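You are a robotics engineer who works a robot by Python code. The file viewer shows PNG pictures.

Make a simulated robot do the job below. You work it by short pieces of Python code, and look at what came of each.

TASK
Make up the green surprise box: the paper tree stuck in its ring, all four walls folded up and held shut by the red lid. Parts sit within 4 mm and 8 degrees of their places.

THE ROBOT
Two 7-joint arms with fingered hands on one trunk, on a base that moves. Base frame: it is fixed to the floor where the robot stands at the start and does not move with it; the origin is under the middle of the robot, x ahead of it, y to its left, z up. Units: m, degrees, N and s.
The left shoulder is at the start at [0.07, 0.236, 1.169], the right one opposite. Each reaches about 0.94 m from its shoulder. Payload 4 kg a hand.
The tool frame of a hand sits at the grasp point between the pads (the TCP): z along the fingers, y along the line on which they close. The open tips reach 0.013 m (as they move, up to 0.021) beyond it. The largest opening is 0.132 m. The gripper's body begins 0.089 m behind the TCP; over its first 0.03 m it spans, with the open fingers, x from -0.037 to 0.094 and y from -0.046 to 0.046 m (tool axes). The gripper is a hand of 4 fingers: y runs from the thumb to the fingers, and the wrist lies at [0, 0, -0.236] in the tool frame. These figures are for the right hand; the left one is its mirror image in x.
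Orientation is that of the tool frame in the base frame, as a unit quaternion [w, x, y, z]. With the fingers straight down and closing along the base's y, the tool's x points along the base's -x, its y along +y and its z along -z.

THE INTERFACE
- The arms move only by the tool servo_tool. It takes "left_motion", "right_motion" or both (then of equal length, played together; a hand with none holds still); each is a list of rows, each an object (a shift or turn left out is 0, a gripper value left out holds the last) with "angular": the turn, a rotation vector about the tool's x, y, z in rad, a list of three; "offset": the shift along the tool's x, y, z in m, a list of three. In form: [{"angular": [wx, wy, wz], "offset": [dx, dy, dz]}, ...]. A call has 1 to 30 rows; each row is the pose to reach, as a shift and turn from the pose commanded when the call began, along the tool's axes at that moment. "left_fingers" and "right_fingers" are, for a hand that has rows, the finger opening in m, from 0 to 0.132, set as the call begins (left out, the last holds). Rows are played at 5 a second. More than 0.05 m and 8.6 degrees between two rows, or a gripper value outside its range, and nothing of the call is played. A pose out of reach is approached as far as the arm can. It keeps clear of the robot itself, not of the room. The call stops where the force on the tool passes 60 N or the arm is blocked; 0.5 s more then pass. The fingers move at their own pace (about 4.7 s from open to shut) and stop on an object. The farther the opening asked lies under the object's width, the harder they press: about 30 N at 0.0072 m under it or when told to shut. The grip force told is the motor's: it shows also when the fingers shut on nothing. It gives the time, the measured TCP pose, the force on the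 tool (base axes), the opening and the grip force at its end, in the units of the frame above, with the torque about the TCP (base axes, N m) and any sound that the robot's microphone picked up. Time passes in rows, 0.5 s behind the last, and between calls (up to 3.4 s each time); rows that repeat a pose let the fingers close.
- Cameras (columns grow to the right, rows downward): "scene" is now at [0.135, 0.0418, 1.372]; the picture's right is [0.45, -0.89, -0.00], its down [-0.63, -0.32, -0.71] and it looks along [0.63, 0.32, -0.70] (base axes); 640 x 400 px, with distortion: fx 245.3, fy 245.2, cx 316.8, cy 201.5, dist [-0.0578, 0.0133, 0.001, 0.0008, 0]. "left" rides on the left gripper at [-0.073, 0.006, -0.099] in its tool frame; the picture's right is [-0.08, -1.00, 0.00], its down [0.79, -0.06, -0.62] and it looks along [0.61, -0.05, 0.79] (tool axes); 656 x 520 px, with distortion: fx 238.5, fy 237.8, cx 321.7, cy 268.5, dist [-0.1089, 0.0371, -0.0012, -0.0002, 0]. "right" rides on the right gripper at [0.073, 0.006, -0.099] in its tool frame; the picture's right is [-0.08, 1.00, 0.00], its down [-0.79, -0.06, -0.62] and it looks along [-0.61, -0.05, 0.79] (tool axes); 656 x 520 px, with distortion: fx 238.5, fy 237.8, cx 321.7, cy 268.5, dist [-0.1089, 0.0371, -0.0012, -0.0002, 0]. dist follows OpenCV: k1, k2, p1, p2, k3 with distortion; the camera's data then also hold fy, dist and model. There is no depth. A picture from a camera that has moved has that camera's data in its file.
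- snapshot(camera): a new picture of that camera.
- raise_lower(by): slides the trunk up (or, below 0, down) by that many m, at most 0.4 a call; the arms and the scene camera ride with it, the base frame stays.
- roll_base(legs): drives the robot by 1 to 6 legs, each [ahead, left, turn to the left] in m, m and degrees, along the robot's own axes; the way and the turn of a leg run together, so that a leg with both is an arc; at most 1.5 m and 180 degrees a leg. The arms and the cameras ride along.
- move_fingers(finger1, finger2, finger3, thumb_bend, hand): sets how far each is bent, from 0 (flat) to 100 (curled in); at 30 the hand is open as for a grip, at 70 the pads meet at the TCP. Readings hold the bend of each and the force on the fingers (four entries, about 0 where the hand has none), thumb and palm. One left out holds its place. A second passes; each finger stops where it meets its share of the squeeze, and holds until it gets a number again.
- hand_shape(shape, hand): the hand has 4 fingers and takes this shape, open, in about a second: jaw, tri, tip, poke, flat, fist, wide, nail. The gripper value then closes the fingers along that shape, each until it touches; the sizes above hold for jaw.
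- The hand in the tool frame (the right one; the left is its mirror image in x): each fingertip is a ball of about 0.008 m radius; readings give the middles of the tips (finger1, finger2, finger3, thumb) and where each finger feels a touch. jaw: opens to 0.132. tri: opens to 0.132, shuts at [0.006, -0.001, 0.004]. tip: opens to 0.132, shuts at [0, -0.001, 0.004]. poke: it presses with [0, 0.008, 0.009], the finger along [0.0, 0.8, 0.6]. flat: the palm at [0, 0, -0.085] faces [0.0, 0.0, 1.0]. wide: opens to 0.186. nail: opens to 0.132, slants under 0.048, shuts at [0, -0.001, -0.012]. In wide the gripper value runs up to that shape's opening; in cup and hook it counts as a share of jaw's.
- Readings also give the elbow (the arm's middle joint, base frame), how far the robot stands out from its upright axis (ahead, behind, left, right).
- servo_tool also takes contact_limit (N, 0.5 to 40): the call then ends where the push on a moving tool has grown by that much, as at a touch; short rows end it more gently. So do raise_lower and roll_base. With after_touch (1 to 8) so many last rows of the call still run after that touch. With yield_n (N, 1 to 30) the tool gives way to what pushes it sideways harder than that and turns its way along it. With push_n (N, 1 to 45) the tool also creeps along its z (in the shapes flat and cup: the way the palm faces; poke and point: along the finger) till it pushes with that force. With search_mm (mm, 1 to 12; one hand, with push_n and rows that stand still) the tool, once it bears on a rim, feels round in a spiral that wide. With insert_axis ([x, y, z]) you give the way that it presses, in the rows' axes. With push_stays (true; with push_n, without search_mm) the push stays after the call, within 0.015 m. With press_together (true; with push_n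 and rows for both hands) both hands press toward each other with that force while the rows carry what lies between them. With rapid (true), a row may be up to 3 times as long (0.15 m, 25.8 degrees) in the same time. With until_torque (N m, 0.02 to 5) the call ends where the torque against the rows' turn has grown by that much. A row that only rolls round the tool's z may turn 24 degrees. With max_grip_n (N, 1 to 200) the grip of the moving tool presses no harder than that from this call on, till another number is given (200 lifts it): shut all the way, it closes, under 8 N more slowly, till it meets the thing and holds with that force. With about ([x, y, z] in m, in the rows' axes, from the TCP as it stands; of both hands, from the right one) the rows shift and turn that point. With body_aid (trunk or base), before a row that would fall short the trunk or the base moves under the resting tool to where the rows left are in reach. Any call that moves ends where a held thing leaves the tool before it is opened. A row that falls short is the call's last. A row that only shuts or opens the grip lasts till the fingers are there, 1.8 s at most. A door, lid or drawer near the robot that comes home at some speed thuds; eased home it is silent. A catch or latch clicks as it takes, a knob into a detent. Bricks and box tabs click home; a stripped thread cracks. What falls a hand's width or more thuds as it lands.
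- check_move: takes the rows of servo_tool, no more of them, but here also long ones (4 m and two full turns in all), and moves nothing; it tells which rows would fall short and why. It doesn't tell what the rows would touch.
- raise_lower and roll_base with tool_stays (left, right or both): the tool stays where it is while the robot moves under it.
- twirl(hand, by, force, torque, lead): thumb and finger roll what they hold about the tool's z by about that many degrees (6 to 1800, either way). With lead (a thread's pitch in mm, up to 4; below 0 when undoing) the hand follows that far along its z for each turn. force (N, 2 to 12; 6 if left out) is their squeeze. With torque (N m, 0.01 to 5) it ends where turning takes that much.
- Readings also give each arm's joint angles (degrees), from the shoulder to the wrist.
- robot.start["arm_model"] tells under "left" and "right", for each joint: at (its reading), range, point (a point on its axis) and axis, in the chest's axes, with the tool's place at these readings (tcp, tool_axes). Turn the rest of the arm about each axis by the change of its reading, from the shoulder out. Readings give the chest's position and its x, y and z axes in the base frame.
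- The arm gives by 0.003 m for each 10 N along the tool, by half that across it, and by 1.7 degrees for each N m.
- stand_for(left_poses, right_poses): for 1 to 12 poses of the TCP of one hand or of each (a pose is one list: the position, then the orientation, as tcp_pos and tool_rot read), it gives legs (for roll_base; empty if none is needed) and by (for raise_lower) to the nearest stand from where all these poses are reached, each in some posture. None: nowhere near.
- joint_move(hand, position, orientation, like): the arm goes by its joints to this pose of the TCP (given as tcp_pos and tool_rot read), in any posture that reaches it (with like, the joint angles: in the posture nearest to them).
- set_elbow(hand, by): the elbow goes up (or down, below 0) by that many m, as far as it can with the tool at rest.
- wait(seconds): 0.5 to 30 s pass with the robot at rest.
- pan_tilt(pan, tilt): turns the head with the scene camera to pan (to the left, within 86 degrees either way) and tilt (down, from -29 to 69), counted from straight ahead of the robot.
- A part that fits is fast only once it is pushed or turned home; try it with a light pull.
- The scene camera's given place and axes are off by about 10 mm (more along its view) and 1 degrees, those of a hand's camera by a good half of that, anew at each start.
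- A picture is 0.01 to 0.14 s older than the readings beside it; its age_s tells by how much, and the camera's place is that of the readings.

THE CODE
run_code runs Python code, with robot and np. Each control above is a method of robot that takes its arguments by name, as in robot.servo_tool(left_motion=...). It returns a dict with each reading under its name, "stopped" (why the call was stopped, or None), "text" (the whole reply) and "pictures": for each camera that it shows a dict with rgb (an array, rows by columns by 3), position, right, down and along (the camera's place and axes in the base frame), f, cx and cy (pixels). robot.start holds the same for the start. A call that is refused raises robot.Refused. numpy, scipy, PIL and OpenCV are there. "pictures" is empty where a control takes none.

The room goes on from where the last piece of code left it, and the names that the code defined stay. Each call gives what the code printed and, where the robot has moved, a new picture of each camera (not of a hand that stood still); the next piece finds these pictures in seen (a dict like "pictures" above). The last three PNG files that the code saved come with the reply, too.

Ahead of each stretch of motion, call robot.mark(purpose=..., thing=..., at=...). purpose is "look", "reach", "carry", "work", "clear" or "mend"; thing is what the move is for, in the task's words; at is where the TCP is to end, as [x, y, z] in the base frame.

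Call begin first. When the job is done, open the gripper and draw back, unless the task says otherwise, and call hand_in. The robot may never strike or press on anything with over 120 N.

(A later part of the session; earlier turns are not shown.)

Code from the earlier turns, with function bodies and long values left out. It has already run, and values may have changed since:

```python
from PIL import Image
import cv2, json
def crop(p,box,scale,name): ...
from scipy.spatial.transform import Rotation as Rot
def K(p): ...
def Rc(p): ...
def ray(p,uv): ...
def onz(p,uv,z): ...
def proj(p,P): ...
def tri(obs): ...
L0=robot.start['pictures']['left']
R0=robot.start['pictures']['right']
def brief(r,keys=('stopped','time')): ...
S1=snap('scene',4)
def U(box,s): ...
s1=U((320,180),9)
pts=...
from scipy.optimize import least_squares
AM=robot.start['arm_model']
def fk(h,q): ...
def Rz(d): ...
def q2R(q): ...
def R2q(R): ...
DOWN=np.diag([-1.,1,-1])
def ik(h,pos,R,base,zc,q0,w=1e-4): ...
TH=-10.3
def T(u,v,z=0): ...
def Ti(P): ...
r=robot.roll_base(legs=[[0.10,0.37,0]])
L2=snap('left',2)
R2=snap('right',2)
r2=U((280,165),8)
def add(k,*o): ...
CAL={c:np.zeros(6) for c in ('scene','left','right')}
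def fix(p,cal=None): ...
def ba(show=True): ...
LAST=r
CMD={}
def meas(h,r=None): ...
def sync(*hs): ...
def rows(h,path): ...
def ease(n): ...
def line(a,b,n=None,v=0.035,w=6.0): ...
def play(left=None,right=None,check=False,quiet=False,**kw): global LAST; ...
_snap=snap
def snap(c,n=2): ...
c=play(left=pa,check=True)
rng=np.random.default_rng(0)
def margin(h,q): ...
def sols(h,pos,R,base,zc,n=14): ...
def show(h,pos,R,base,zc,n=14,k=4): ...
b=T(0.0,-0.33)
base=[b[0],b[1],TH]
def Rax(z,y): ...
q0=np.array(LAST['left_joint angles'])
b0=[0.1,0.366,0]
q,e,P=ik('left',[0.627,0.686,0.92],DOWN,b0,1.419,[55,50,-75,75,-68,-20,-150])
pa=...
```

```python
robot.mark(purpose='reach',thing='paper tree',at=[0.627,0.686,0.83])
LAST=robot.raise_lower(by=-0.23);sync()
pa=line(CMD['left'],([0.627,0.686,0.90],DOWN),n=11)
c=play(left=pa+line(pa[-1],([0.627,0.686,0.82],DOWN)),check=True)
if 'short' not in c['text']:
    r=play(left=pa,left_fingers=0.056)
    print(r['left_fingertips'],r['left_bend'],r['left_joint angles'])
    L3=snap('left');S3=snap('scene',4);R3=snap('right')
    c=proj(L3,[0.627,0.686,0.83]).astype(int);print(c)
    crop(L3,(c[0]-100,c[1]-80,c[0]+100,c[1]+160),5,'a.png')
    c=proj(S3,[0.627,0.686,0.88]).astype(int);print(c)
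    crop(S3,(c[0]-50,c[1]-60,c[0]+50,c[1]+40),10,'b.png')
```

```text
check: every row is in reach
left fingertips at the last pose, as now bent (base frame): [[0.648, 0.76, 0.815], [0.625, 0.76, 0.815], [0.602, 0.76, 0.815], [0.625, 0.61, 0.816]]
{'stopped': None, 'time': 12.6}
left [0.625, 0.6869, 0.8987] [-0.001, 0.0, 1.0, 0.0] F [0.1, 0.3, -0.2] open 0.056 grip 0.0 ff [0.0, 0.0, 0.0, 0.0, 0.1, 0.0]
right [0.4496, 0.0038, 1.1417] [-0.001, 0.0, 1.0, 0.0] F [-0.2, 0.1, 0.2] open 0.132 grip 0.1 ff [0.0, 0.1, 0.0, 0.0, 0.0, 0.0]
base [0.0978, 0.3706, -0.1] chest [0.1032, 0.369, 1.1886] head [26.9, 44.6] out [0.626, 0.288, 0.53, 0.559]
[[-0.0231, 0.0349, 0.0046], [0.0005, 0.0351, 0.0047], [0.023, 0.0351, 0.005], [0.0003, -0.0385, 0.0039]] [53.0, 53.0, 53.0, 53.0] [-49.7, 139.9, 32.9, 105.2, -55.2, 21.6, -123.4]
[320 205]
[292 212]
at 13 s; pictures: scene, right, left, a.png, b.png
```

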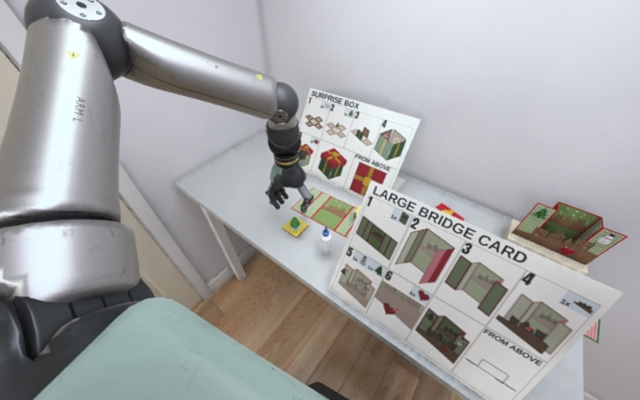

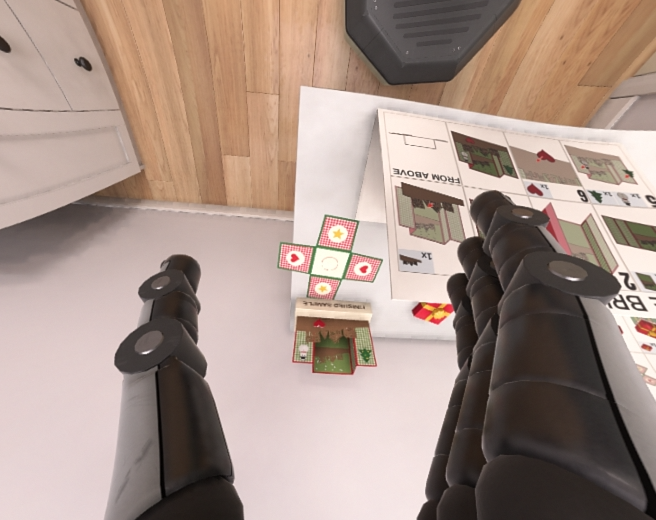

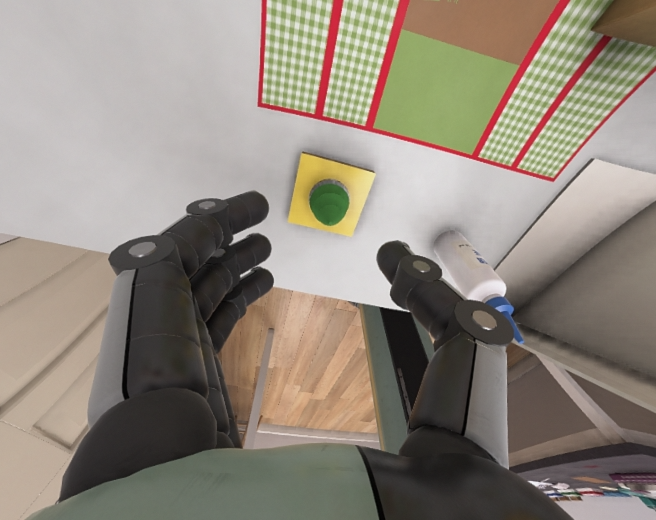

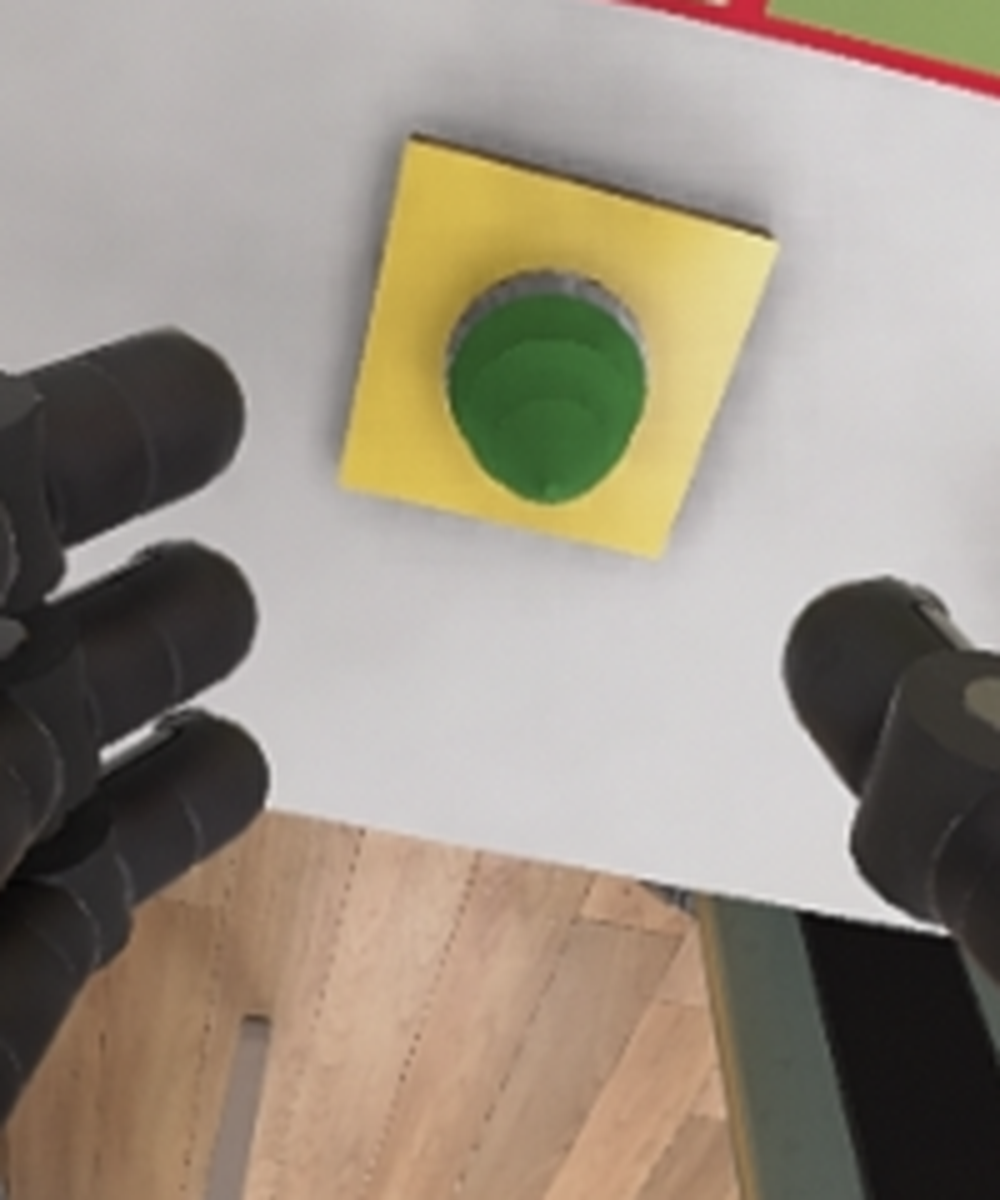

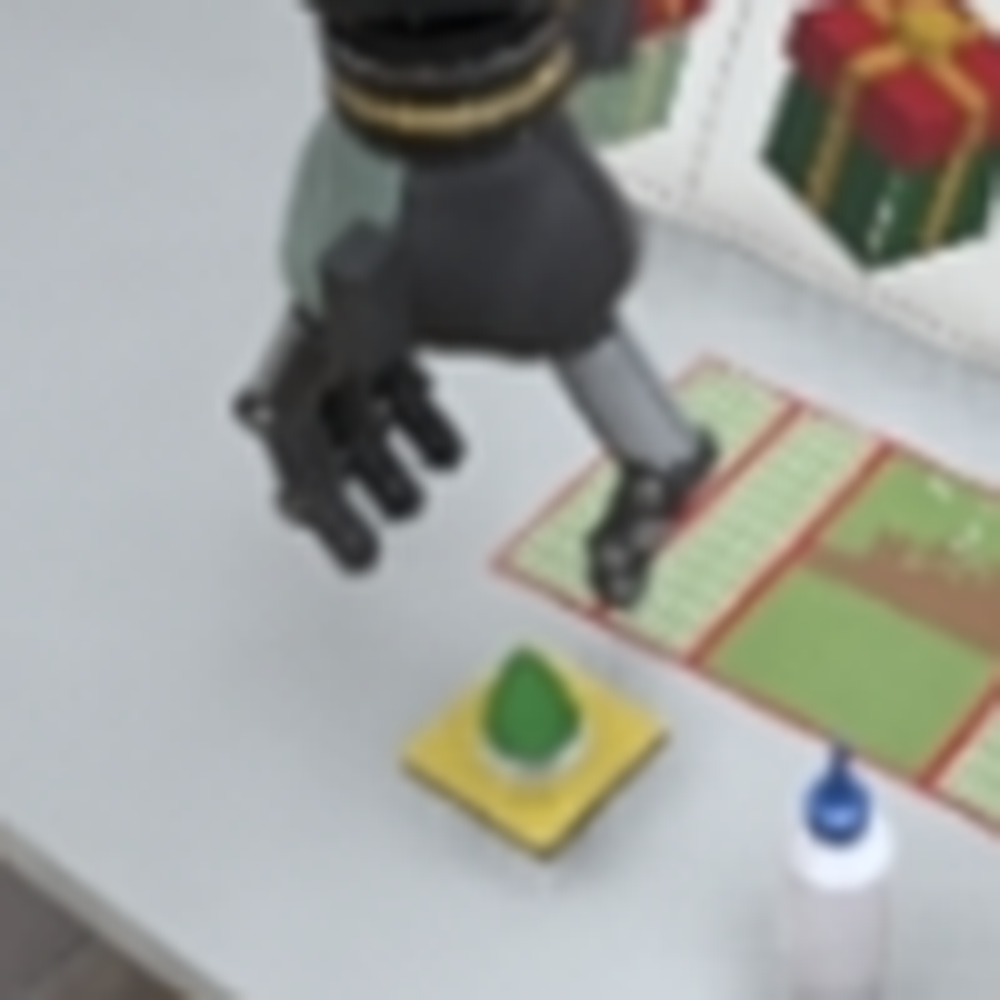

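```python
def ov(p,box,s,name,polys=(),dots=(),balls=(),gain=1.0):
    im=Image.fromarray(np.clip(p['rgb']*gain,0,255).astype('uint8')).crop(box);im=np.array(im.resize((int(im.width*s),int(im.height*s)),Image.LANCZOS))
    q=fix(p);m=lambda P:np.round(((proj(q,np.array(P))+.5-np.array(box[:2]))*s-.5)).astype(np.int32)
    polys=list(polys)
    for c,rad in balls:
        d=np.array(c)-q['position'];D=np.linalg.norm(d);d/=D;a=np.cross(d,[.3,.5,.1]);a/=np.linalg.norm(a);b=np.cross(d,a)
        rr=rad*D/np.sqrt(D*D-rad*rad);polys.append([c+rr*(a*np.cos(t)+b*np.sin(t)) for t in np.linspace(0,2*np.pi,40)])
    for P in polys: cv2.polylines(im,[m(P)],True,(0,255,255),1,cv2.LINE_AA)
    for P in dots: cv2.drawMarker(im,tuple(int(v) for v in m(P)),(255,0,255),cv2.MARKER_CROSS,14,1)
    Image.fromarray(im).save(name)
def tips(h,r=None):
    p,R=meas(h,r);return np.array((r or LAST)[h+'_fingertips'])@R.T+p
def circ(c,rad,R=np.eye(3)): return [np.array(c)+R@np.array([rad*np.cos(t),rad*np.sin(t),0]) for t in np.linspace(0,2*np.pi,50)]
l3=U((220,125),5);s3=U((242,152),10)
add('pad FL',(L3,l3(410,140)));add('pad FR',(L3,l3(779,241)),(S3,s3(667,728)));add('pad N',(L3,l3(659,560)),(S3,s3(543,847)));add('pad NL',(L3,l3(338,487)),(S3,s3(400,755)))
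add('tree tip',(L3,l3(550,497)),(S3,s3(523,646)))
add('card NL',(L3,(257.6,105.8)),(S3,s3(491,566)))
add('card NR',(L3,(554.5,180.8)),(L2,(449.5,63.5)))
add('card NL',(L2,(335,28.6)))
W=ba()
for k in ('pad FL','pad FR','pad N','pad NL','tree tip','card NL','card NR'): X=W[k];print(k,X,[ (proj(fix(p),X)-uv).round(1).tolist() for p,uv in pts[k]])
t=W['tree tip']
ov(L3,(220,125,440,325),6,'a.png',balls=[(c,.008) for c in tips('left')],dots=[t],polys=[circ([t[0],t[1],0.809],.0165)],gain=1.4)
crop(R3,(270,205,400,325),10,'b.png')
```

```text
scene [-0.3901 -0.2984  0.2234] [ 0.0033  0.0017 -0.0229]
left [ 0.2562 -0.6103  0.192 ] [-0.0018  0.001  -0.0002]
right [0.1347 0.0064 0.0478] [0.0002 0.0005 0.0085]
rms 0.6541136145533538
pad FL [0.6598 0.7071 0.8115] [[-0.2, -0.3], [0.5, 0.5], [-0.2, -0.1], [-2.0, -0.7]]
pad FR [0.6485 0.6491 0.8086] [[-0.2, 0.1], [-0.6, 0.7], [-0.3, -0.1], [-0.1, 0.1], [-1.5, -0.6], [0.5, 0.0]]
pad N [0.59   0.6603 0.8096] [[0.4, -0.3], [-0.0, -0.2], [-0.9, -0.6], [0.2, 0.6], [0.1, -0.1], [0.0, -0.3], [-1.7, -0.4], [0.5, 0.0]]
pad NL [0.6008 0.7187 0.8095] [[0.3, 0.5], [0.3, 0.8], [0.1, 0.2], [-0.5, 0.3], [0.1, -0.0], [-1.7, -0.6], [0.4, -0.0]]
tree tip [0.6244 0.6843 0.8543] [[0.0, -0.2], [-0.2, -0.1], [0.0, 0.3], [1.6, 1.3], [-2.3, -0.8], [0.3, 0.0]]
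card NL [0.6884 0.7392 0.8042] [[0.1, 0.1], [-0.1, 0.1], [0.0, 0.4], [-0.0, -0.4], [-2.1, -1.2], [0.3, -0.3], [0.3, 1.6]]
card NR [0.6552 0.4881 0.7999] [[-0.9, -0.7], [0.0, 1.0]]
at 13 s; pictures: a.png, b.png
```

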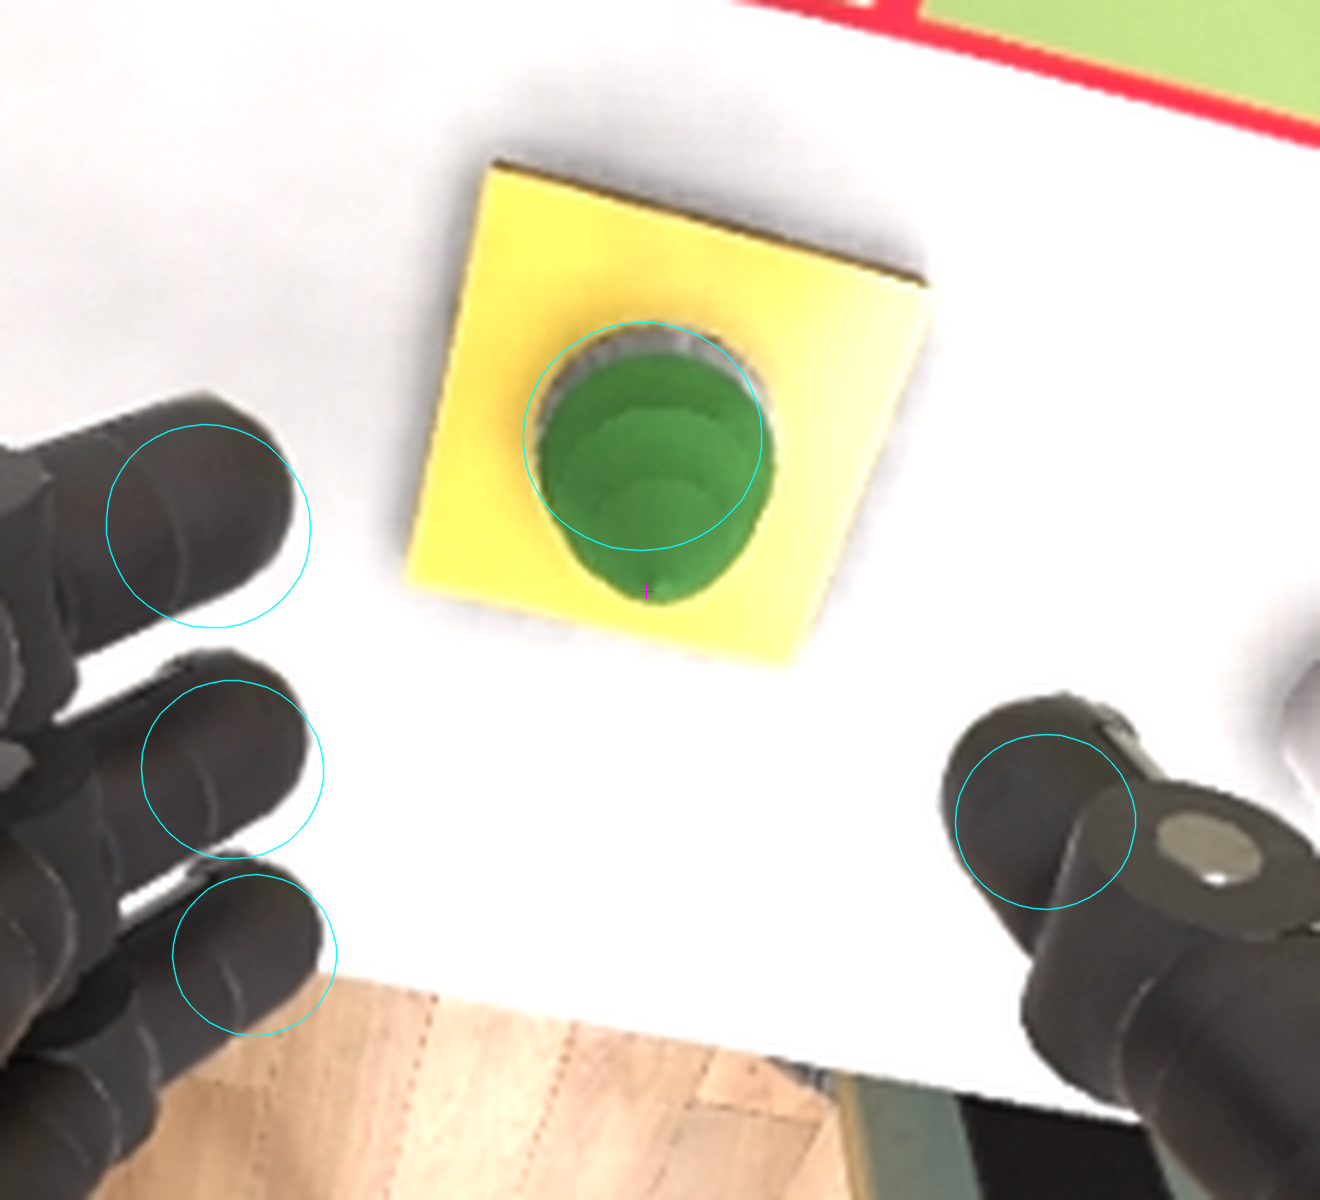

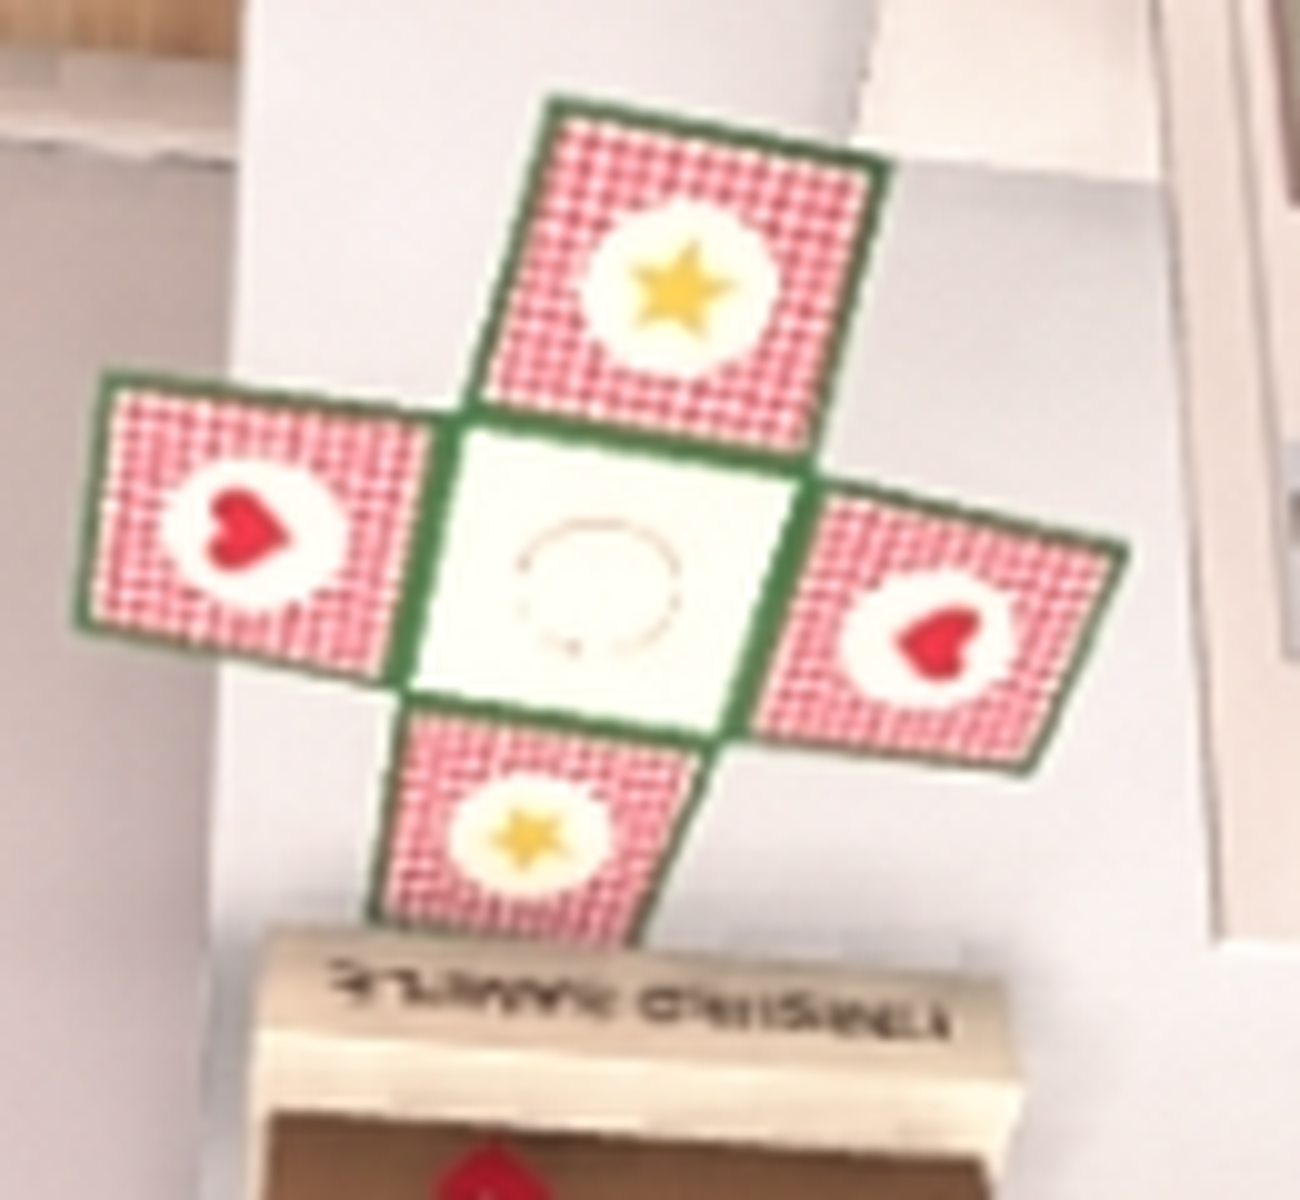

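```python
for p,r_,h in ((L0,robot.start,'left'),(L3,L3['r'],'left'),(R0,robot.start,'right'),(R3,R3['r'],'right')):
    t,R=meas(h,r_);print(R.T@(p['position']-t),(R.T@Rc(p)).T.ravel())
r3=U((270,205),10)
add('base NL',(R3,r3(820,472)));add('base NR',(R3,r3(460,408)));add('base FR',(R3,r3(397,692)));add('base FL',(R3,r3(724,745)))
add('N tipL',(R3,r3(897,161)));add('N tipR',(R3,r3(544,91)));add('R tipN',(R3,r3(101,366)));add('R tipF',(R3,r3(72,631)));add('F tipR',(R3,r3(365,924)))
add('star N',(R3,r3(679,289)));add('heart R',(R3,r3(245,532)));add('star F',(R3,r3(530,836)))
add('L tipN',(R3,r3(1136,545)),(R2,r2(706,401)));add('L tipF',(R3,r3(1029,777)),(R2,r2(652,561)),(S1,s1(481,531)))
add('board TR',(R3,r3(1218,942)));add('tab NR',(R3,(300.7,86.3)))
add('foot',(R3,r3(852,150)),(R2,r2(530,150)))
W=ba()
for k in ('base NL','base NR','base FR','base FL','N tipL','N tipR','R tipN','R tipF','F tipR','L tipN','L tipF','tab NR','tab FR','foot','board BR','plinth bot NR'): X=W[k];print(k,X,Ti(X)[:2],Ti(onz(fix(R3),pts[k][-1][1],0.806))[:2])
def rect(p,c,half,z,res=0.0003,yaw=TH):
    n=int(2*half/res);g=(np.arange(n)-n/2+.5)*res
    A,B=np.meshgrid(-g,-g,indexing='ij')
    P=np.stack([A,B,0*A],-1).reshape(-1,3)@Rz(yaw).T+np.array([c[0],c[1],z])
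    q=fix(p);Q=(P-q['position'])@Rc(q);x=Q[:,0]/Q[:,2];y=Q[:,1]/Q[:,2];r2_=x*x+y*y;k1,k2,p1,p2,_=q['dist']
    d=1+k1*r2_+k2*r2_**2;u=(x*d+2*p1*x*y+p2*(r2_+2*x*x))*q['f']+q['cx'];v=(y*d+p1*(r2_+2*y*y)+2*p2*x*y)*q['fy']+q['cy']
    u[Q[:,2]<=0]=-10
    return cv2.remap(p['rgb'],u.reshape(n,n).astype('f4'),v.reshape(n,n).astype('f4'),cv2.INTER_CUBIC)
Image.fromarray(rect(R3,T(.317,.075),.15,.806)).save('a.png')
```

```text
[-0.0736  0.0058 -0.0974] [-0.077  -0.997  -0.0007  0.7854 -0.0603 -0.6161  0.6142 -0.048   0.7877]
[-0.0739  0.0036 -0.1001] [-0.0776 -0.997  -0.0001  0.785  -0.061  -0.6165  0.6147 -0.0479  0.7873]
[ 0.0731  0.0049 -0.0991] [-0.0769  0.997   0.0002 -0.7858 -0.0604 -0.6155 -0.6137 -0.0475  0.7881]
[ 0.0729  0.0057 -0.1003] [-0.076   0.9971 -0.0013 -0.7841 -0.0606 -0.6177 -0.616  -0.0459  0.7864]
scene [-0.3779 -0.3392  0.2406] [ 0.0038  0.0017 -0.0226]
left [ 0.2618 -0.5839  0.1974] [-0.002   0.0011 -0.0005]
right [0.1503 0.036  0.0751] [0.0001 0.0004 0.0092]
rms 0.642153709841901
base NL [0.6748 0.0513 0.8053] [0.2823 0.1176] [0.2823 0.119 ]
base NR [ 0.6525 -0.0243  0.8073] [0.2739 0.0393] [0.2739 0.04  ]
base FR [ 0.7268 -0.0454  0.8081] [0.3508 0.0318] [0.353  0.0323]
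base FL [0.7469 0.0289 0.81  ] [0.3573 0.1085] [0.3614 0.1103]
N tipL [0.6024 0.067  0.8035] [0.2083 0.1202] [0.2072 0.1211]
N tipR [0.5814 0.0001 0.8062] [0.1996 0.0506] [0.1996 0.0498]
R tipN [ 0.6372 -0.0982  0.8051] [ 0.2721 -0.0361] [ 0.271  -0.0359]
R tipF [ 0.7027 -0.1165  0.8083] [ 0.3398 -0.0424] [ 0.3426 -0.0428]
F tipR [ 0.8011 -0.0609  0.8075] [0.4266 0.0299] [0.4293 0.0296]
L tipN [0.696  0.1216 0.8108] [0.2906 0.1906] [0.1927 0.1353]
L tipF [0.7654 0.1028 0.8073] [0.3622 0.1846] [0.2448 0.1579]
tab NR [ 0.3722 -0.0198  0.7994] [-0.0027 -0.0064] [-0.0024 -0.0066]
tab FR [ 0.9263 -0.1211  0.8157] [ 0.5606 -0.007 ] [0.3956 0.2564]
foot [0.5998 0.0592 0.8027] [0.2071 0.112 ] [0.1362 0.0826]
board BR [0.4088 0.097  0.8064] [0.0124 0.1151] [0.0463 0.2248]
plinth bot NR [ 0.8001 -0.0873  0.8105] [0.4304 0.0038] [0.3065 0.261 ]
at 13 s; pictures: a.png
```

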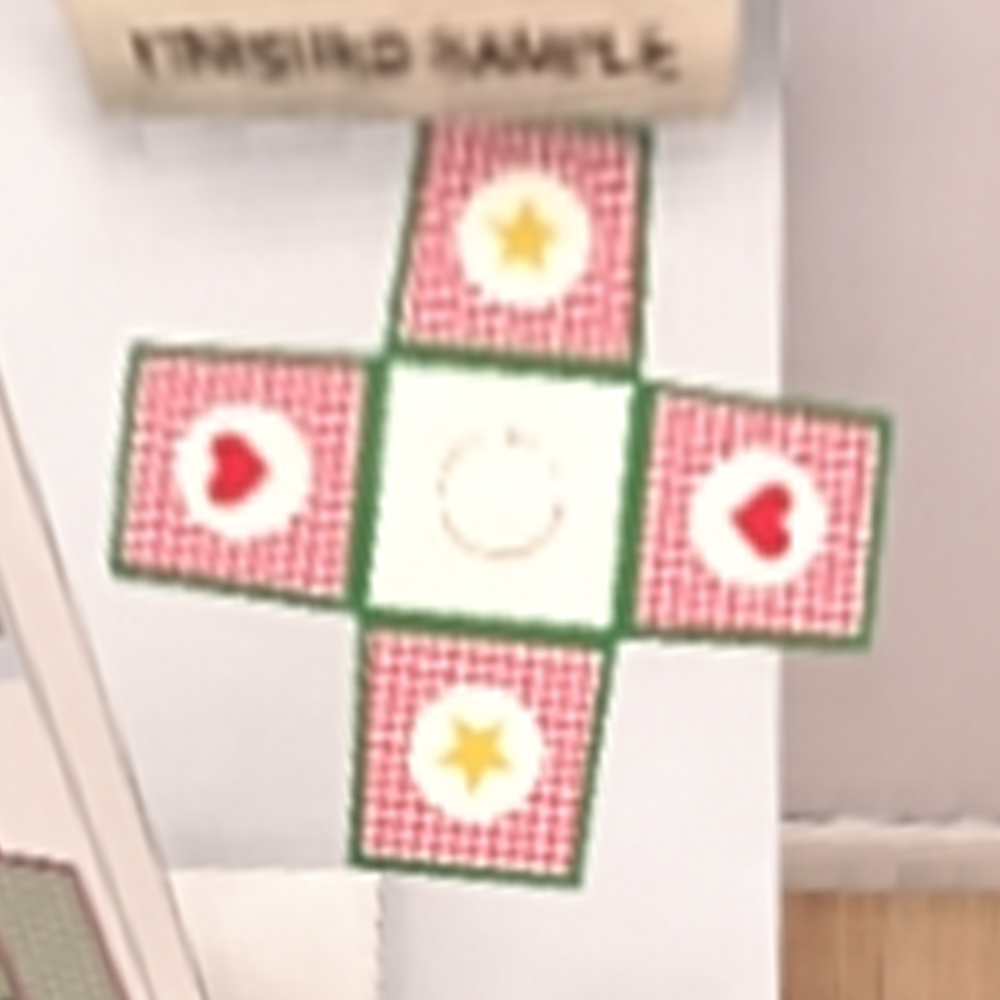

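```python
def orth(R): u,s,vt=np.linalg.svd(R);return u@vt
MNT={'left':(np.array([-0.0733,0.0057,-0.0992]),orth(np.array([[-0.077,-0.997,-0.0005],[0.7851,-0.0606,-0.6164],[0.6146,-0.0473,0.7874]]).T)),
     'right':(np.array([0.0733,0.0057,-0.0992]),orth(np.array([[-0.077,0.997,-0.0005],[-0.7851,-0.0606,-0.6164],[-0.6146,-0.0473,0.7874]]).T))}
def at(p,pose):
    t,R=pose;c,M=MNT[p['cam']];q=dict(p);q['position']=t+R@c;q['right'],q['down'],q['along']=(R@M).T;return q
I4=(np.zeros(3),np.eye(3))
u6=U((220,125),6)
FT=[(at(L3,I4),np.array([[-0.023,0.0352,0.0048],[0,0.0352,0.0048],[0.023,0.0352,0.0048],[0,-0.0382,0.004]]),np.array([u6(192,500),u6(219,741),u6(242,934),u6(1047,798)]),np.array([[1.7],[1.7],[1.7],[1.0]]))]
def ba(sub=None):
    names=[k for k in (sub or pts) if len(pts[k])>1];X0=np.array([tri([(fix(p),uv) for p,uv in pts[k]])[0] for k in names])
    views={}
    for i,k in enumerate(names):
        for p,uv in pts[k]: views.setdefault(id(p),[p,[],[]]);views[id(p)][1].append(i);views[id(p)][2].append(uv)
    vs=list(views.values());cs=list(CAL)
    sig=np.array([[.01]*3+[.006,.006,.015],[.006]*3+[.0035,.0035,.006],[.006]*3+[.0035,.0035,.006]]).ravel()
    flat=[i for i,k in enumerate(names) if k.split()[0] in ('base','N','R','F','L','star','heart','card')]
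    def f(x):
        cal={c:x[6*i:6*i+6] for i,c in enumerate(cs)};D=x[18:18+3*len(vs)].reshape(-1,3);X=x[18+3*len(vs):].reshape(-1,3)
        return np.concatenate([x[:18]/sig,D.ravel()/.0013,(X[flat,2]-X[flat,2].mean())/.001]+[((proj(fix(p,cal),P)-uv)/sg).ravel() for p,P,uv,sg in FT]+[((proj(fix(p,cal),X[ii]-D[j])-np.array(uv))/0.5).ravel() for j,(p,ii,uv) in enumerate(vs)])
    s=least_squares(f,np.r_[np.concatenate([CAL[c] for c in cs]),np.zeros(3*len(vs)),X0.ravel()],loss='soft_l1',f_scale=2,x_scale=.003)
    for i,c in enumerate(cs): CAL[c]=s.x[6*i:6*i+6];print(c,np.degrees(CAL[c][:3]),CAL[c][3:])
    print('rms',np.sqrt(np.mean(s.fun**2)))
    return dict(zip(names,s.x[18+3*len(vs):].reshape(-1,3)))
W=ba()
for k in ('pad FL','pad FR','pad N','pad NL','tree tip','card NL','card NR','base NL','base FR','tab NR'): print(k,W[k])
L3c=at(L3,CMD['left'])
zp=np.mean([W[k][2] for k in ('pad FL','pad FR','pad N','pad NL')])
C=onz(fix(L3c),[l3(410,140),l3(779,241),l3(659,560),l3(338,487)],zp);print(C,C.mean(0),np.linalg.norm(C-np.roll(C,1,0),axis=1))
print(onz(fix(L3c),l3(550,497),W['tree tip'][2]))
t=C.mean(0)
ov(L3c,(220,125,440,325),6,'a.png',balls=[(CMD['left'][0]+DOWN@c,rr) for c,rr in zip(FT[0][1],(.008,.008,.008,.0094))],dots=[t+[0,0,.045]],polys=[circ(t,.0163),circ(t+[0,0,.006],.016)],gain=1.4)
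ov(at(L0,I4),(130,170,520,330),3.5,'b.png',balls=[(np.array(c),rr) for c,rr in zip(robot.start['left_fingertips'],(.008,.008,.008,.0094))],gain=1.3)
ov(at(R0,I4),(130,170,560,330),3.2,'c.png',balls=[(np.array(c),rr) for c,rr in zip(robot.start['right_fingertips'],(.008,.008,.008,.0094))],gain=1.2)
```

```text
scene [-0.4711 -0.4331  0.3489] [ 0.0064  0.0031 -0.0241]
left [ 0.2279 -0.6056  0.1788] [0.0006 0.0029 0.0012]
right [0.3006 0.0566 0.1046] [-0.0025 -0.0006  0.0092]
rms 0.6445404105267178
pad FL [0.6572 0.7045 0.812 ]
pad FR [0.6459 0.6464 0.8091]
pad N [0.5874 0.6577 0.8103]
pad NL [0.5982 0.716  0.8101]
tree tip [0.6218 0.6816 0.8549]
card NL [0.6858 0.7367 0.8044]
card NR [0.6531 0.4881 0.8035]
base NL [0.6721 0.049  0.8042]
base FR [ 0.7258 -0.0477  0.8044]
tab NR [ 0.3697 -0.022   0.7989]
[[0.6584 0.7043 0.8104]
 [0.6477 0.6467 0.8104]
 [0.5892 0.6574 0.8104]
 [0.5999 0.7158 0.8104]] [0.6238 0.6811 0.8104] [0.0596 0.0586 0.0595 0.0593]
[0.6232 0.6813 0.8549]
at 13 s; pictures: a.png, b.png, c.png
```

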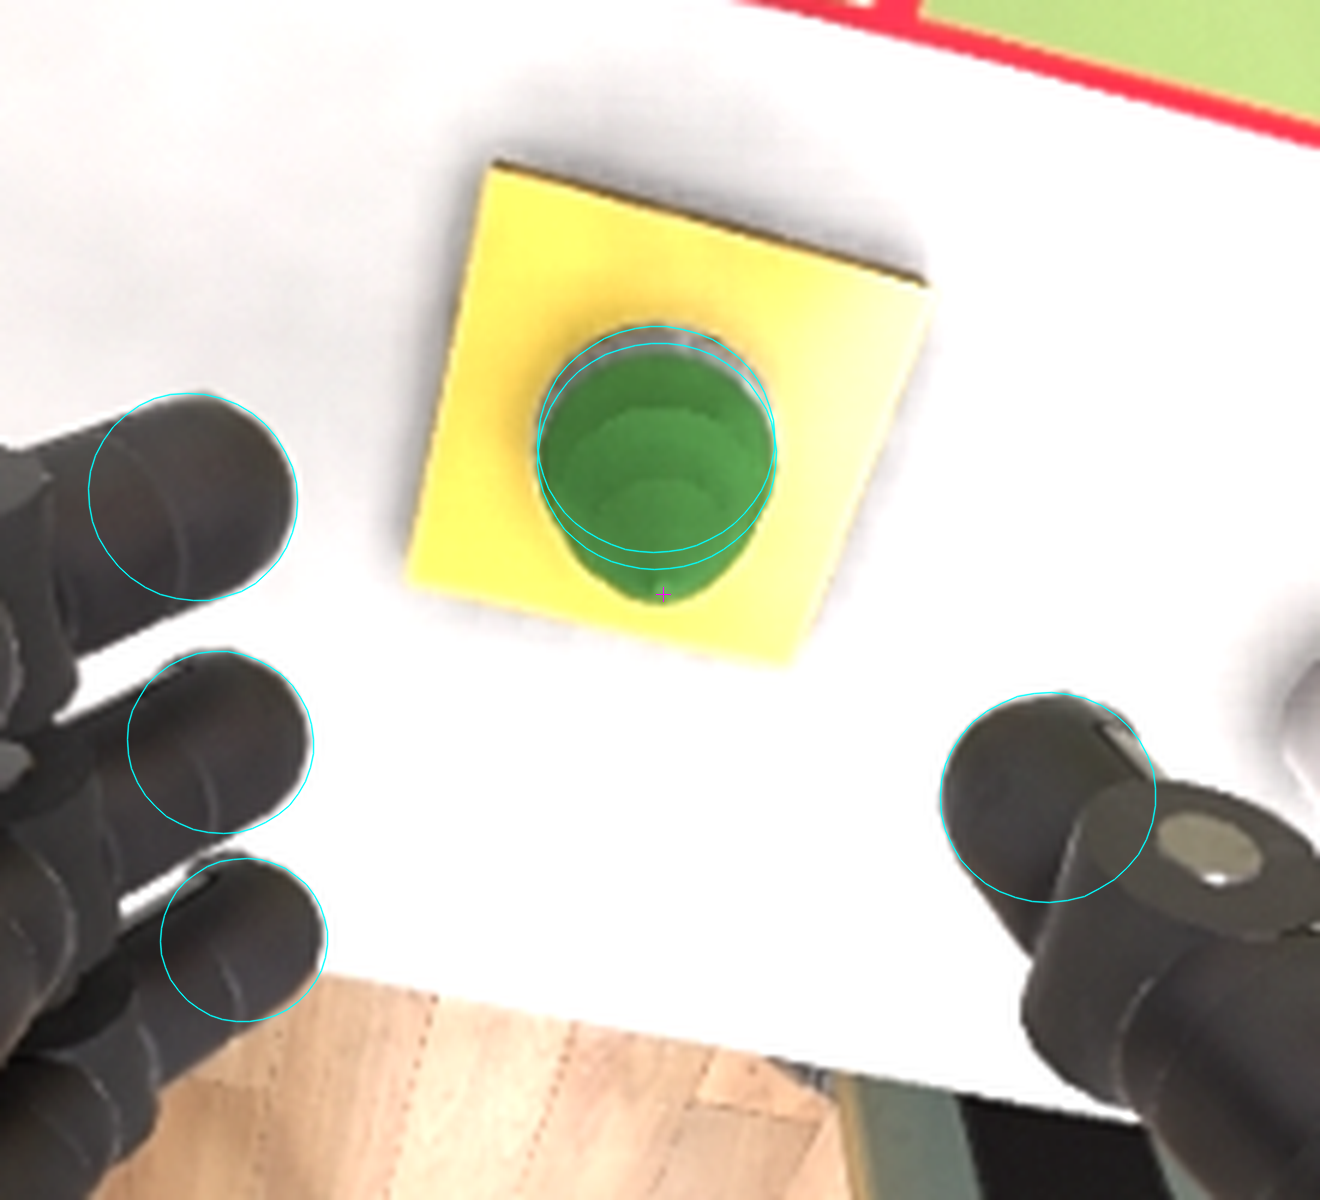

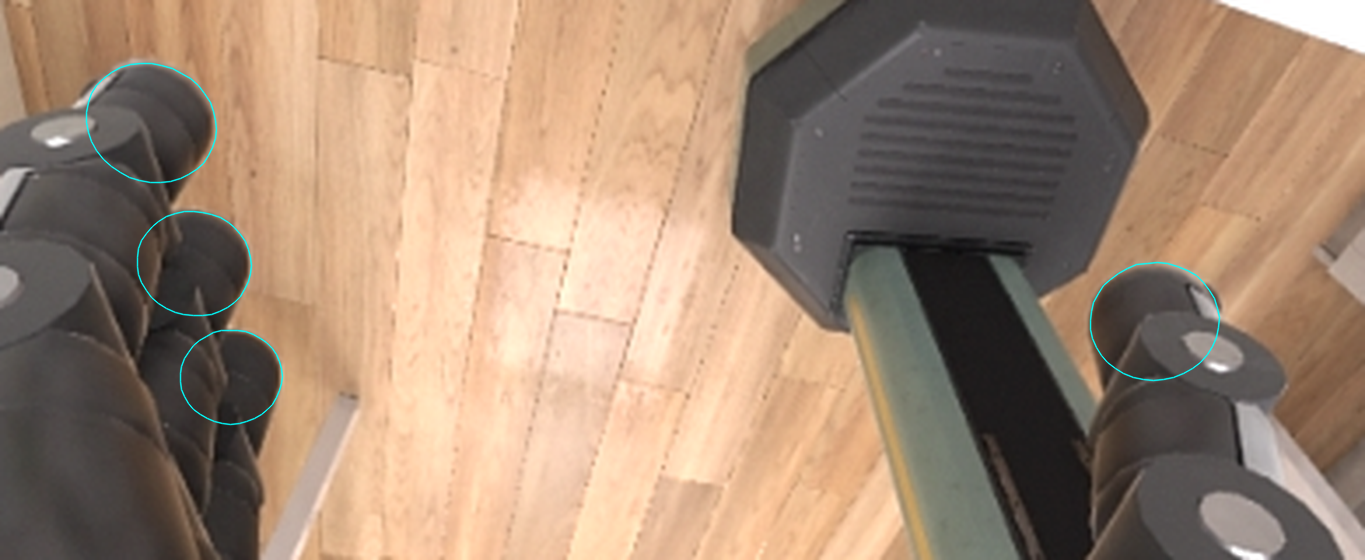

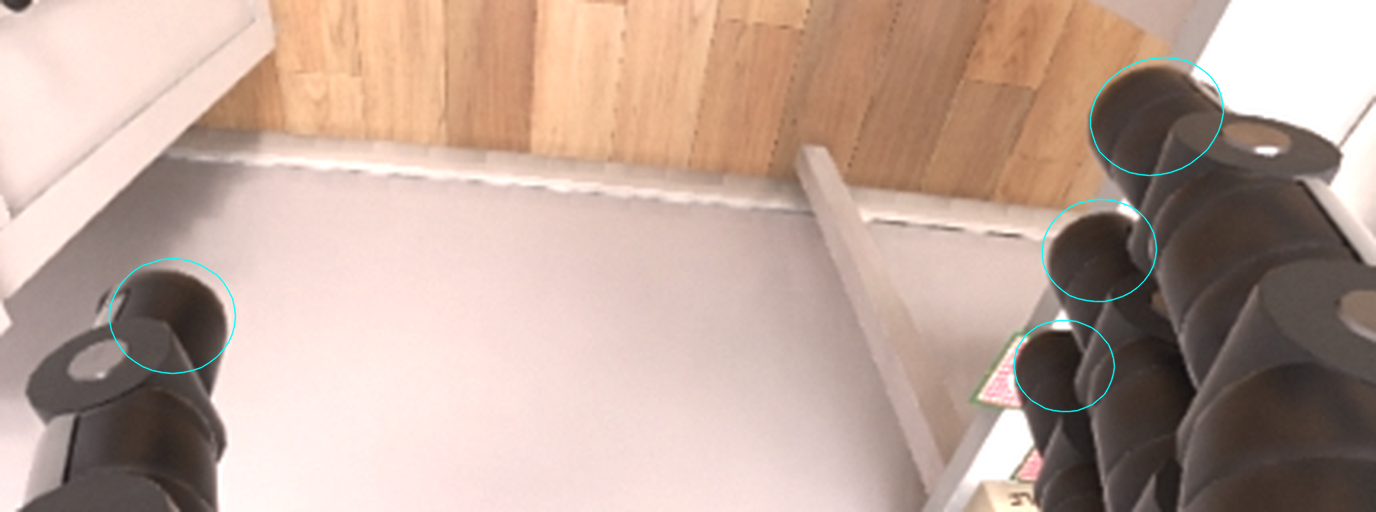

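```python
u7=U((130,170),3.2)
FT.append((at(R0,I4),np.array([[0.023,0.074,0.0048],[0,0.074,0.0048],[-0.023,0.074,0.0048],[0,-0.0755,0.004]]),np.array([u7(1156,126),u7(1104,262),u7(1064,376),u7(164,326)]),1.0))
pa=line(CMD['left'],([0.6228,0.6815,0.826],DOWN),n=6)
r=play(left=pa,left_fingers=0.046)
L4=at(snap('left'),CMD['left']);S4=snap('scene',4)
t=np.array([0.6228,0.681,0.808])
ov(L4,(230,170,430,350),6,'a.png',polys=[circ(t,.016)],dots=[t+[0,0,.047]],gain=1.4)
crop(S4,(252,172,332,252),12,'b.png')
```

```text
{'stopped': None, 'time': 14.3}
left [0.6209, 0.6816, 0.825] [-0.001, 0.0, 1.0, 0.0] F [-0.6, -1.0, 0.2] open 0.0456 grip 0.1 ff [0.0, 0.0, 0.0, 0.1, 0.0, 0.0]
right [0.4497, 0.0037, 1.1417] [-0.001, 0.0, 1.0, 0.0] F [-0.3, -0.6, 0.4] open 0.132 grip 0.2 ff [0.1, 0.0, 0.0, 0.0, 0.0, 0.0]
base [0.0978, 0.3706, -0.1] chest [0.1043, 0.3685, 1.1879] head [26.9, 44.6] out [0.621, 0.288, 0.527, 0.558]
at 14 s; pictures: scene, left, a.png, b.png
```

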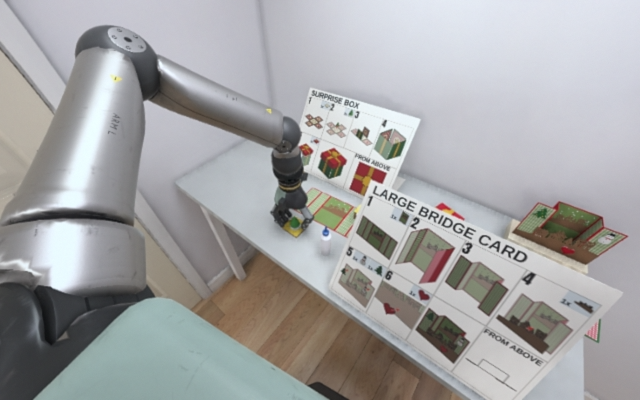

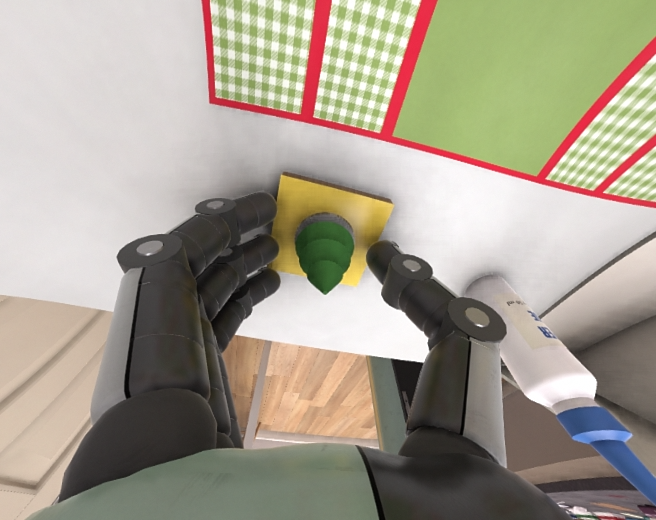

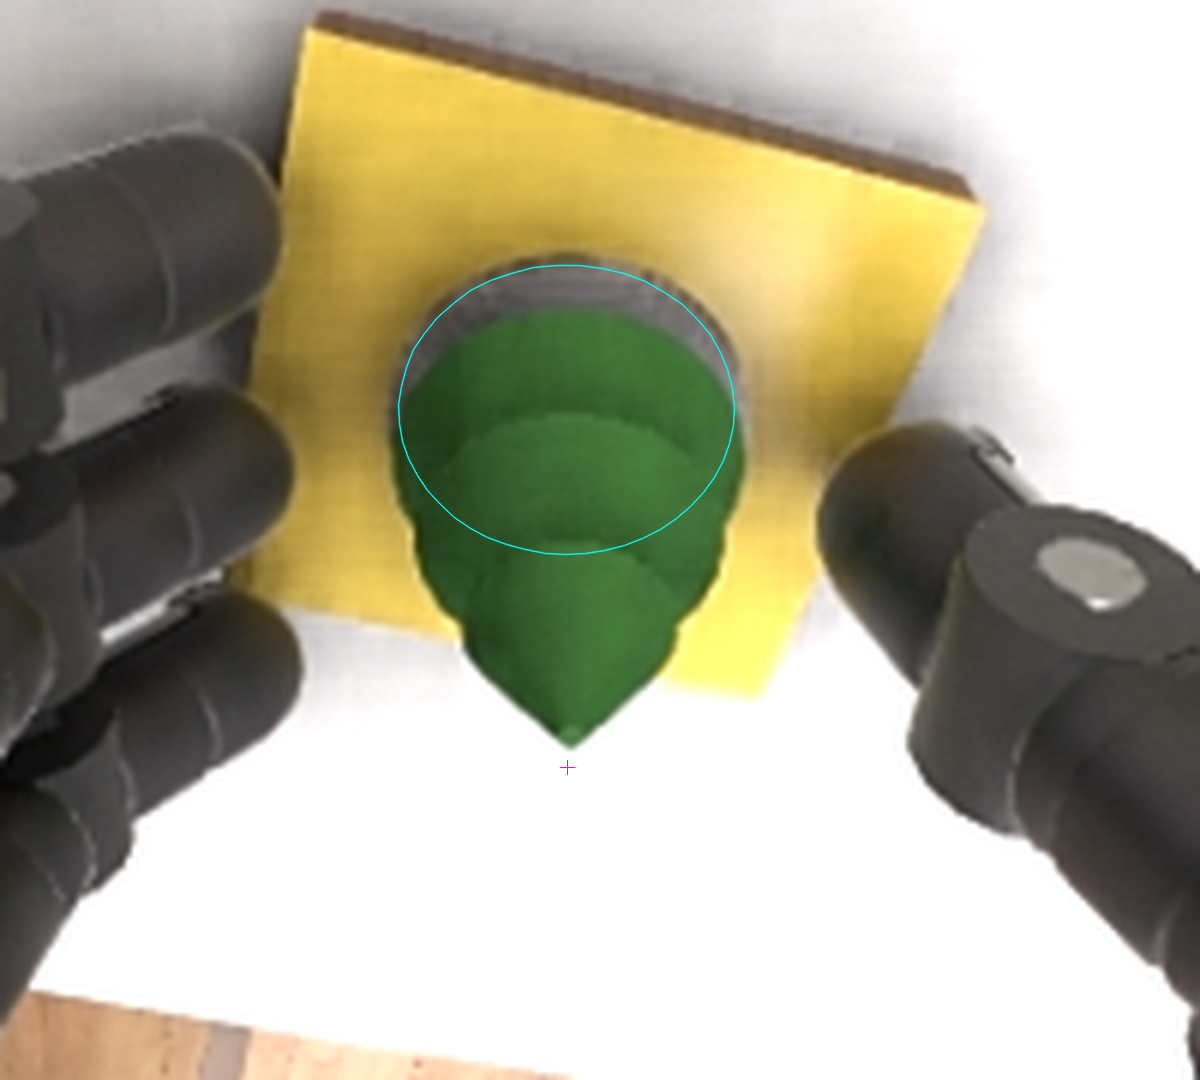

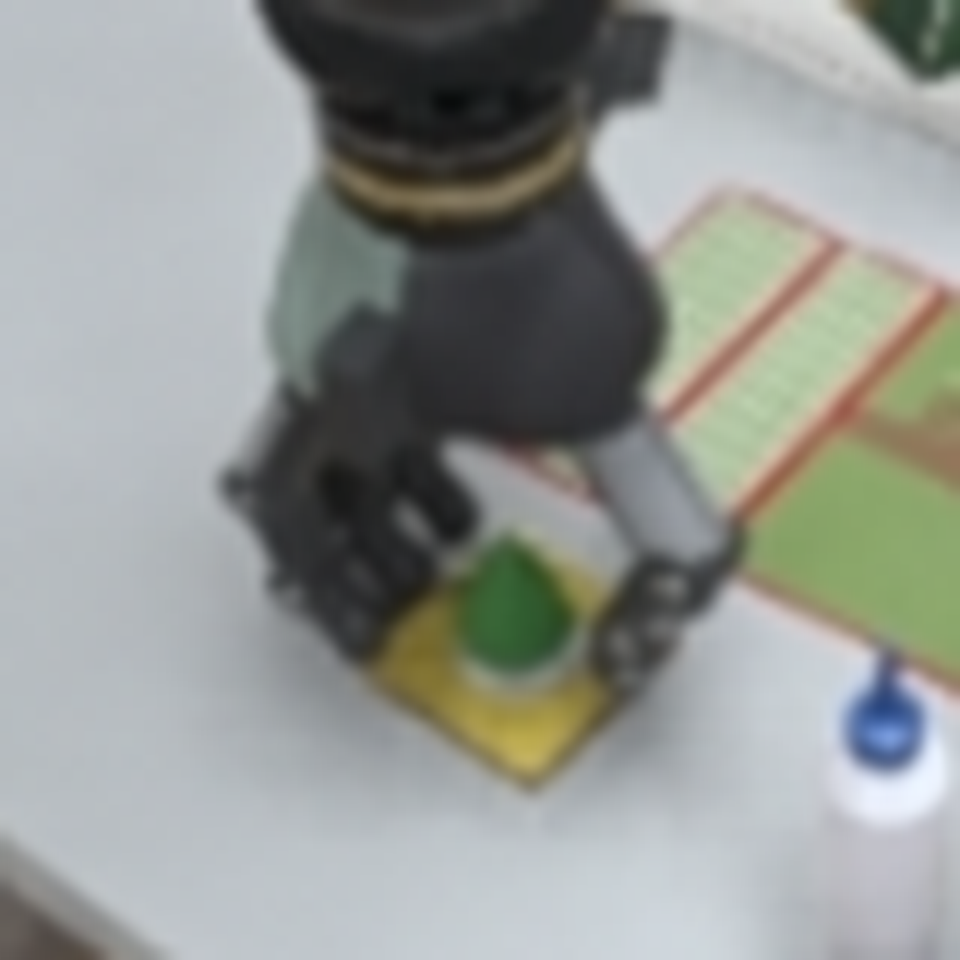

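```python
l4=U((230,170),6)
for a,b in ((l3(410,140),l4(304,27)),(l3(779,241),l4(988,207)),(l3(659,560),l4(759,700)),(l3(550,497),l4(570,746)),((257.6,105.8),(209,103))):
    print(tri([(fix(L3c),a),(fix(L4),b)]))
add('pad FL',(L4,l4(304,27)));add('pad FR',(L4,l4(988,207)));add('pad N',(L4,l4(759,700)));add('tree tip',(L4,l4(570,746)));add('card NL',(L4,(209,103)))
C=onz(fix(L4),[l4(304,27),l4(988,207),l4(759,700)],0.809);print(C,(C[0]+C[2])/2,np.linalg.norm(np.diff(C,axis=0),axis=1))
```

```text
(array([0.6581, 0.7047, 0.8079]), [array([-0.3, -0.3]), array([0.4, 0.4])])
(array([0.6475, 0.6463, 0.8091]), [array([ 0.2, -0.1]), array([-0.2,  0.1])])
(array([0.5871, 0.6567, 0.8067]), [array([ 0.1, -0. ]), array([-0.1,  0. ])])
(array([0.6214, 0.6809, 0.8514]), [array([0.3, 0. ]), array([-0.5, -0. ])])
(array([0.6869, 0.7369, 0.8025]), [array([0. , 0.1]), array([-0. , -0.1])])
[[0.6586 0.7047 0.809 ]
 [0.6475 0.6462 0.809 ]
 [0.5892 0.6572 0.809 ]] [0.6239 0.681  0.809 ] [0.0596 0.0594]
at 14 s; pictures: none, as the robot has not moved
```

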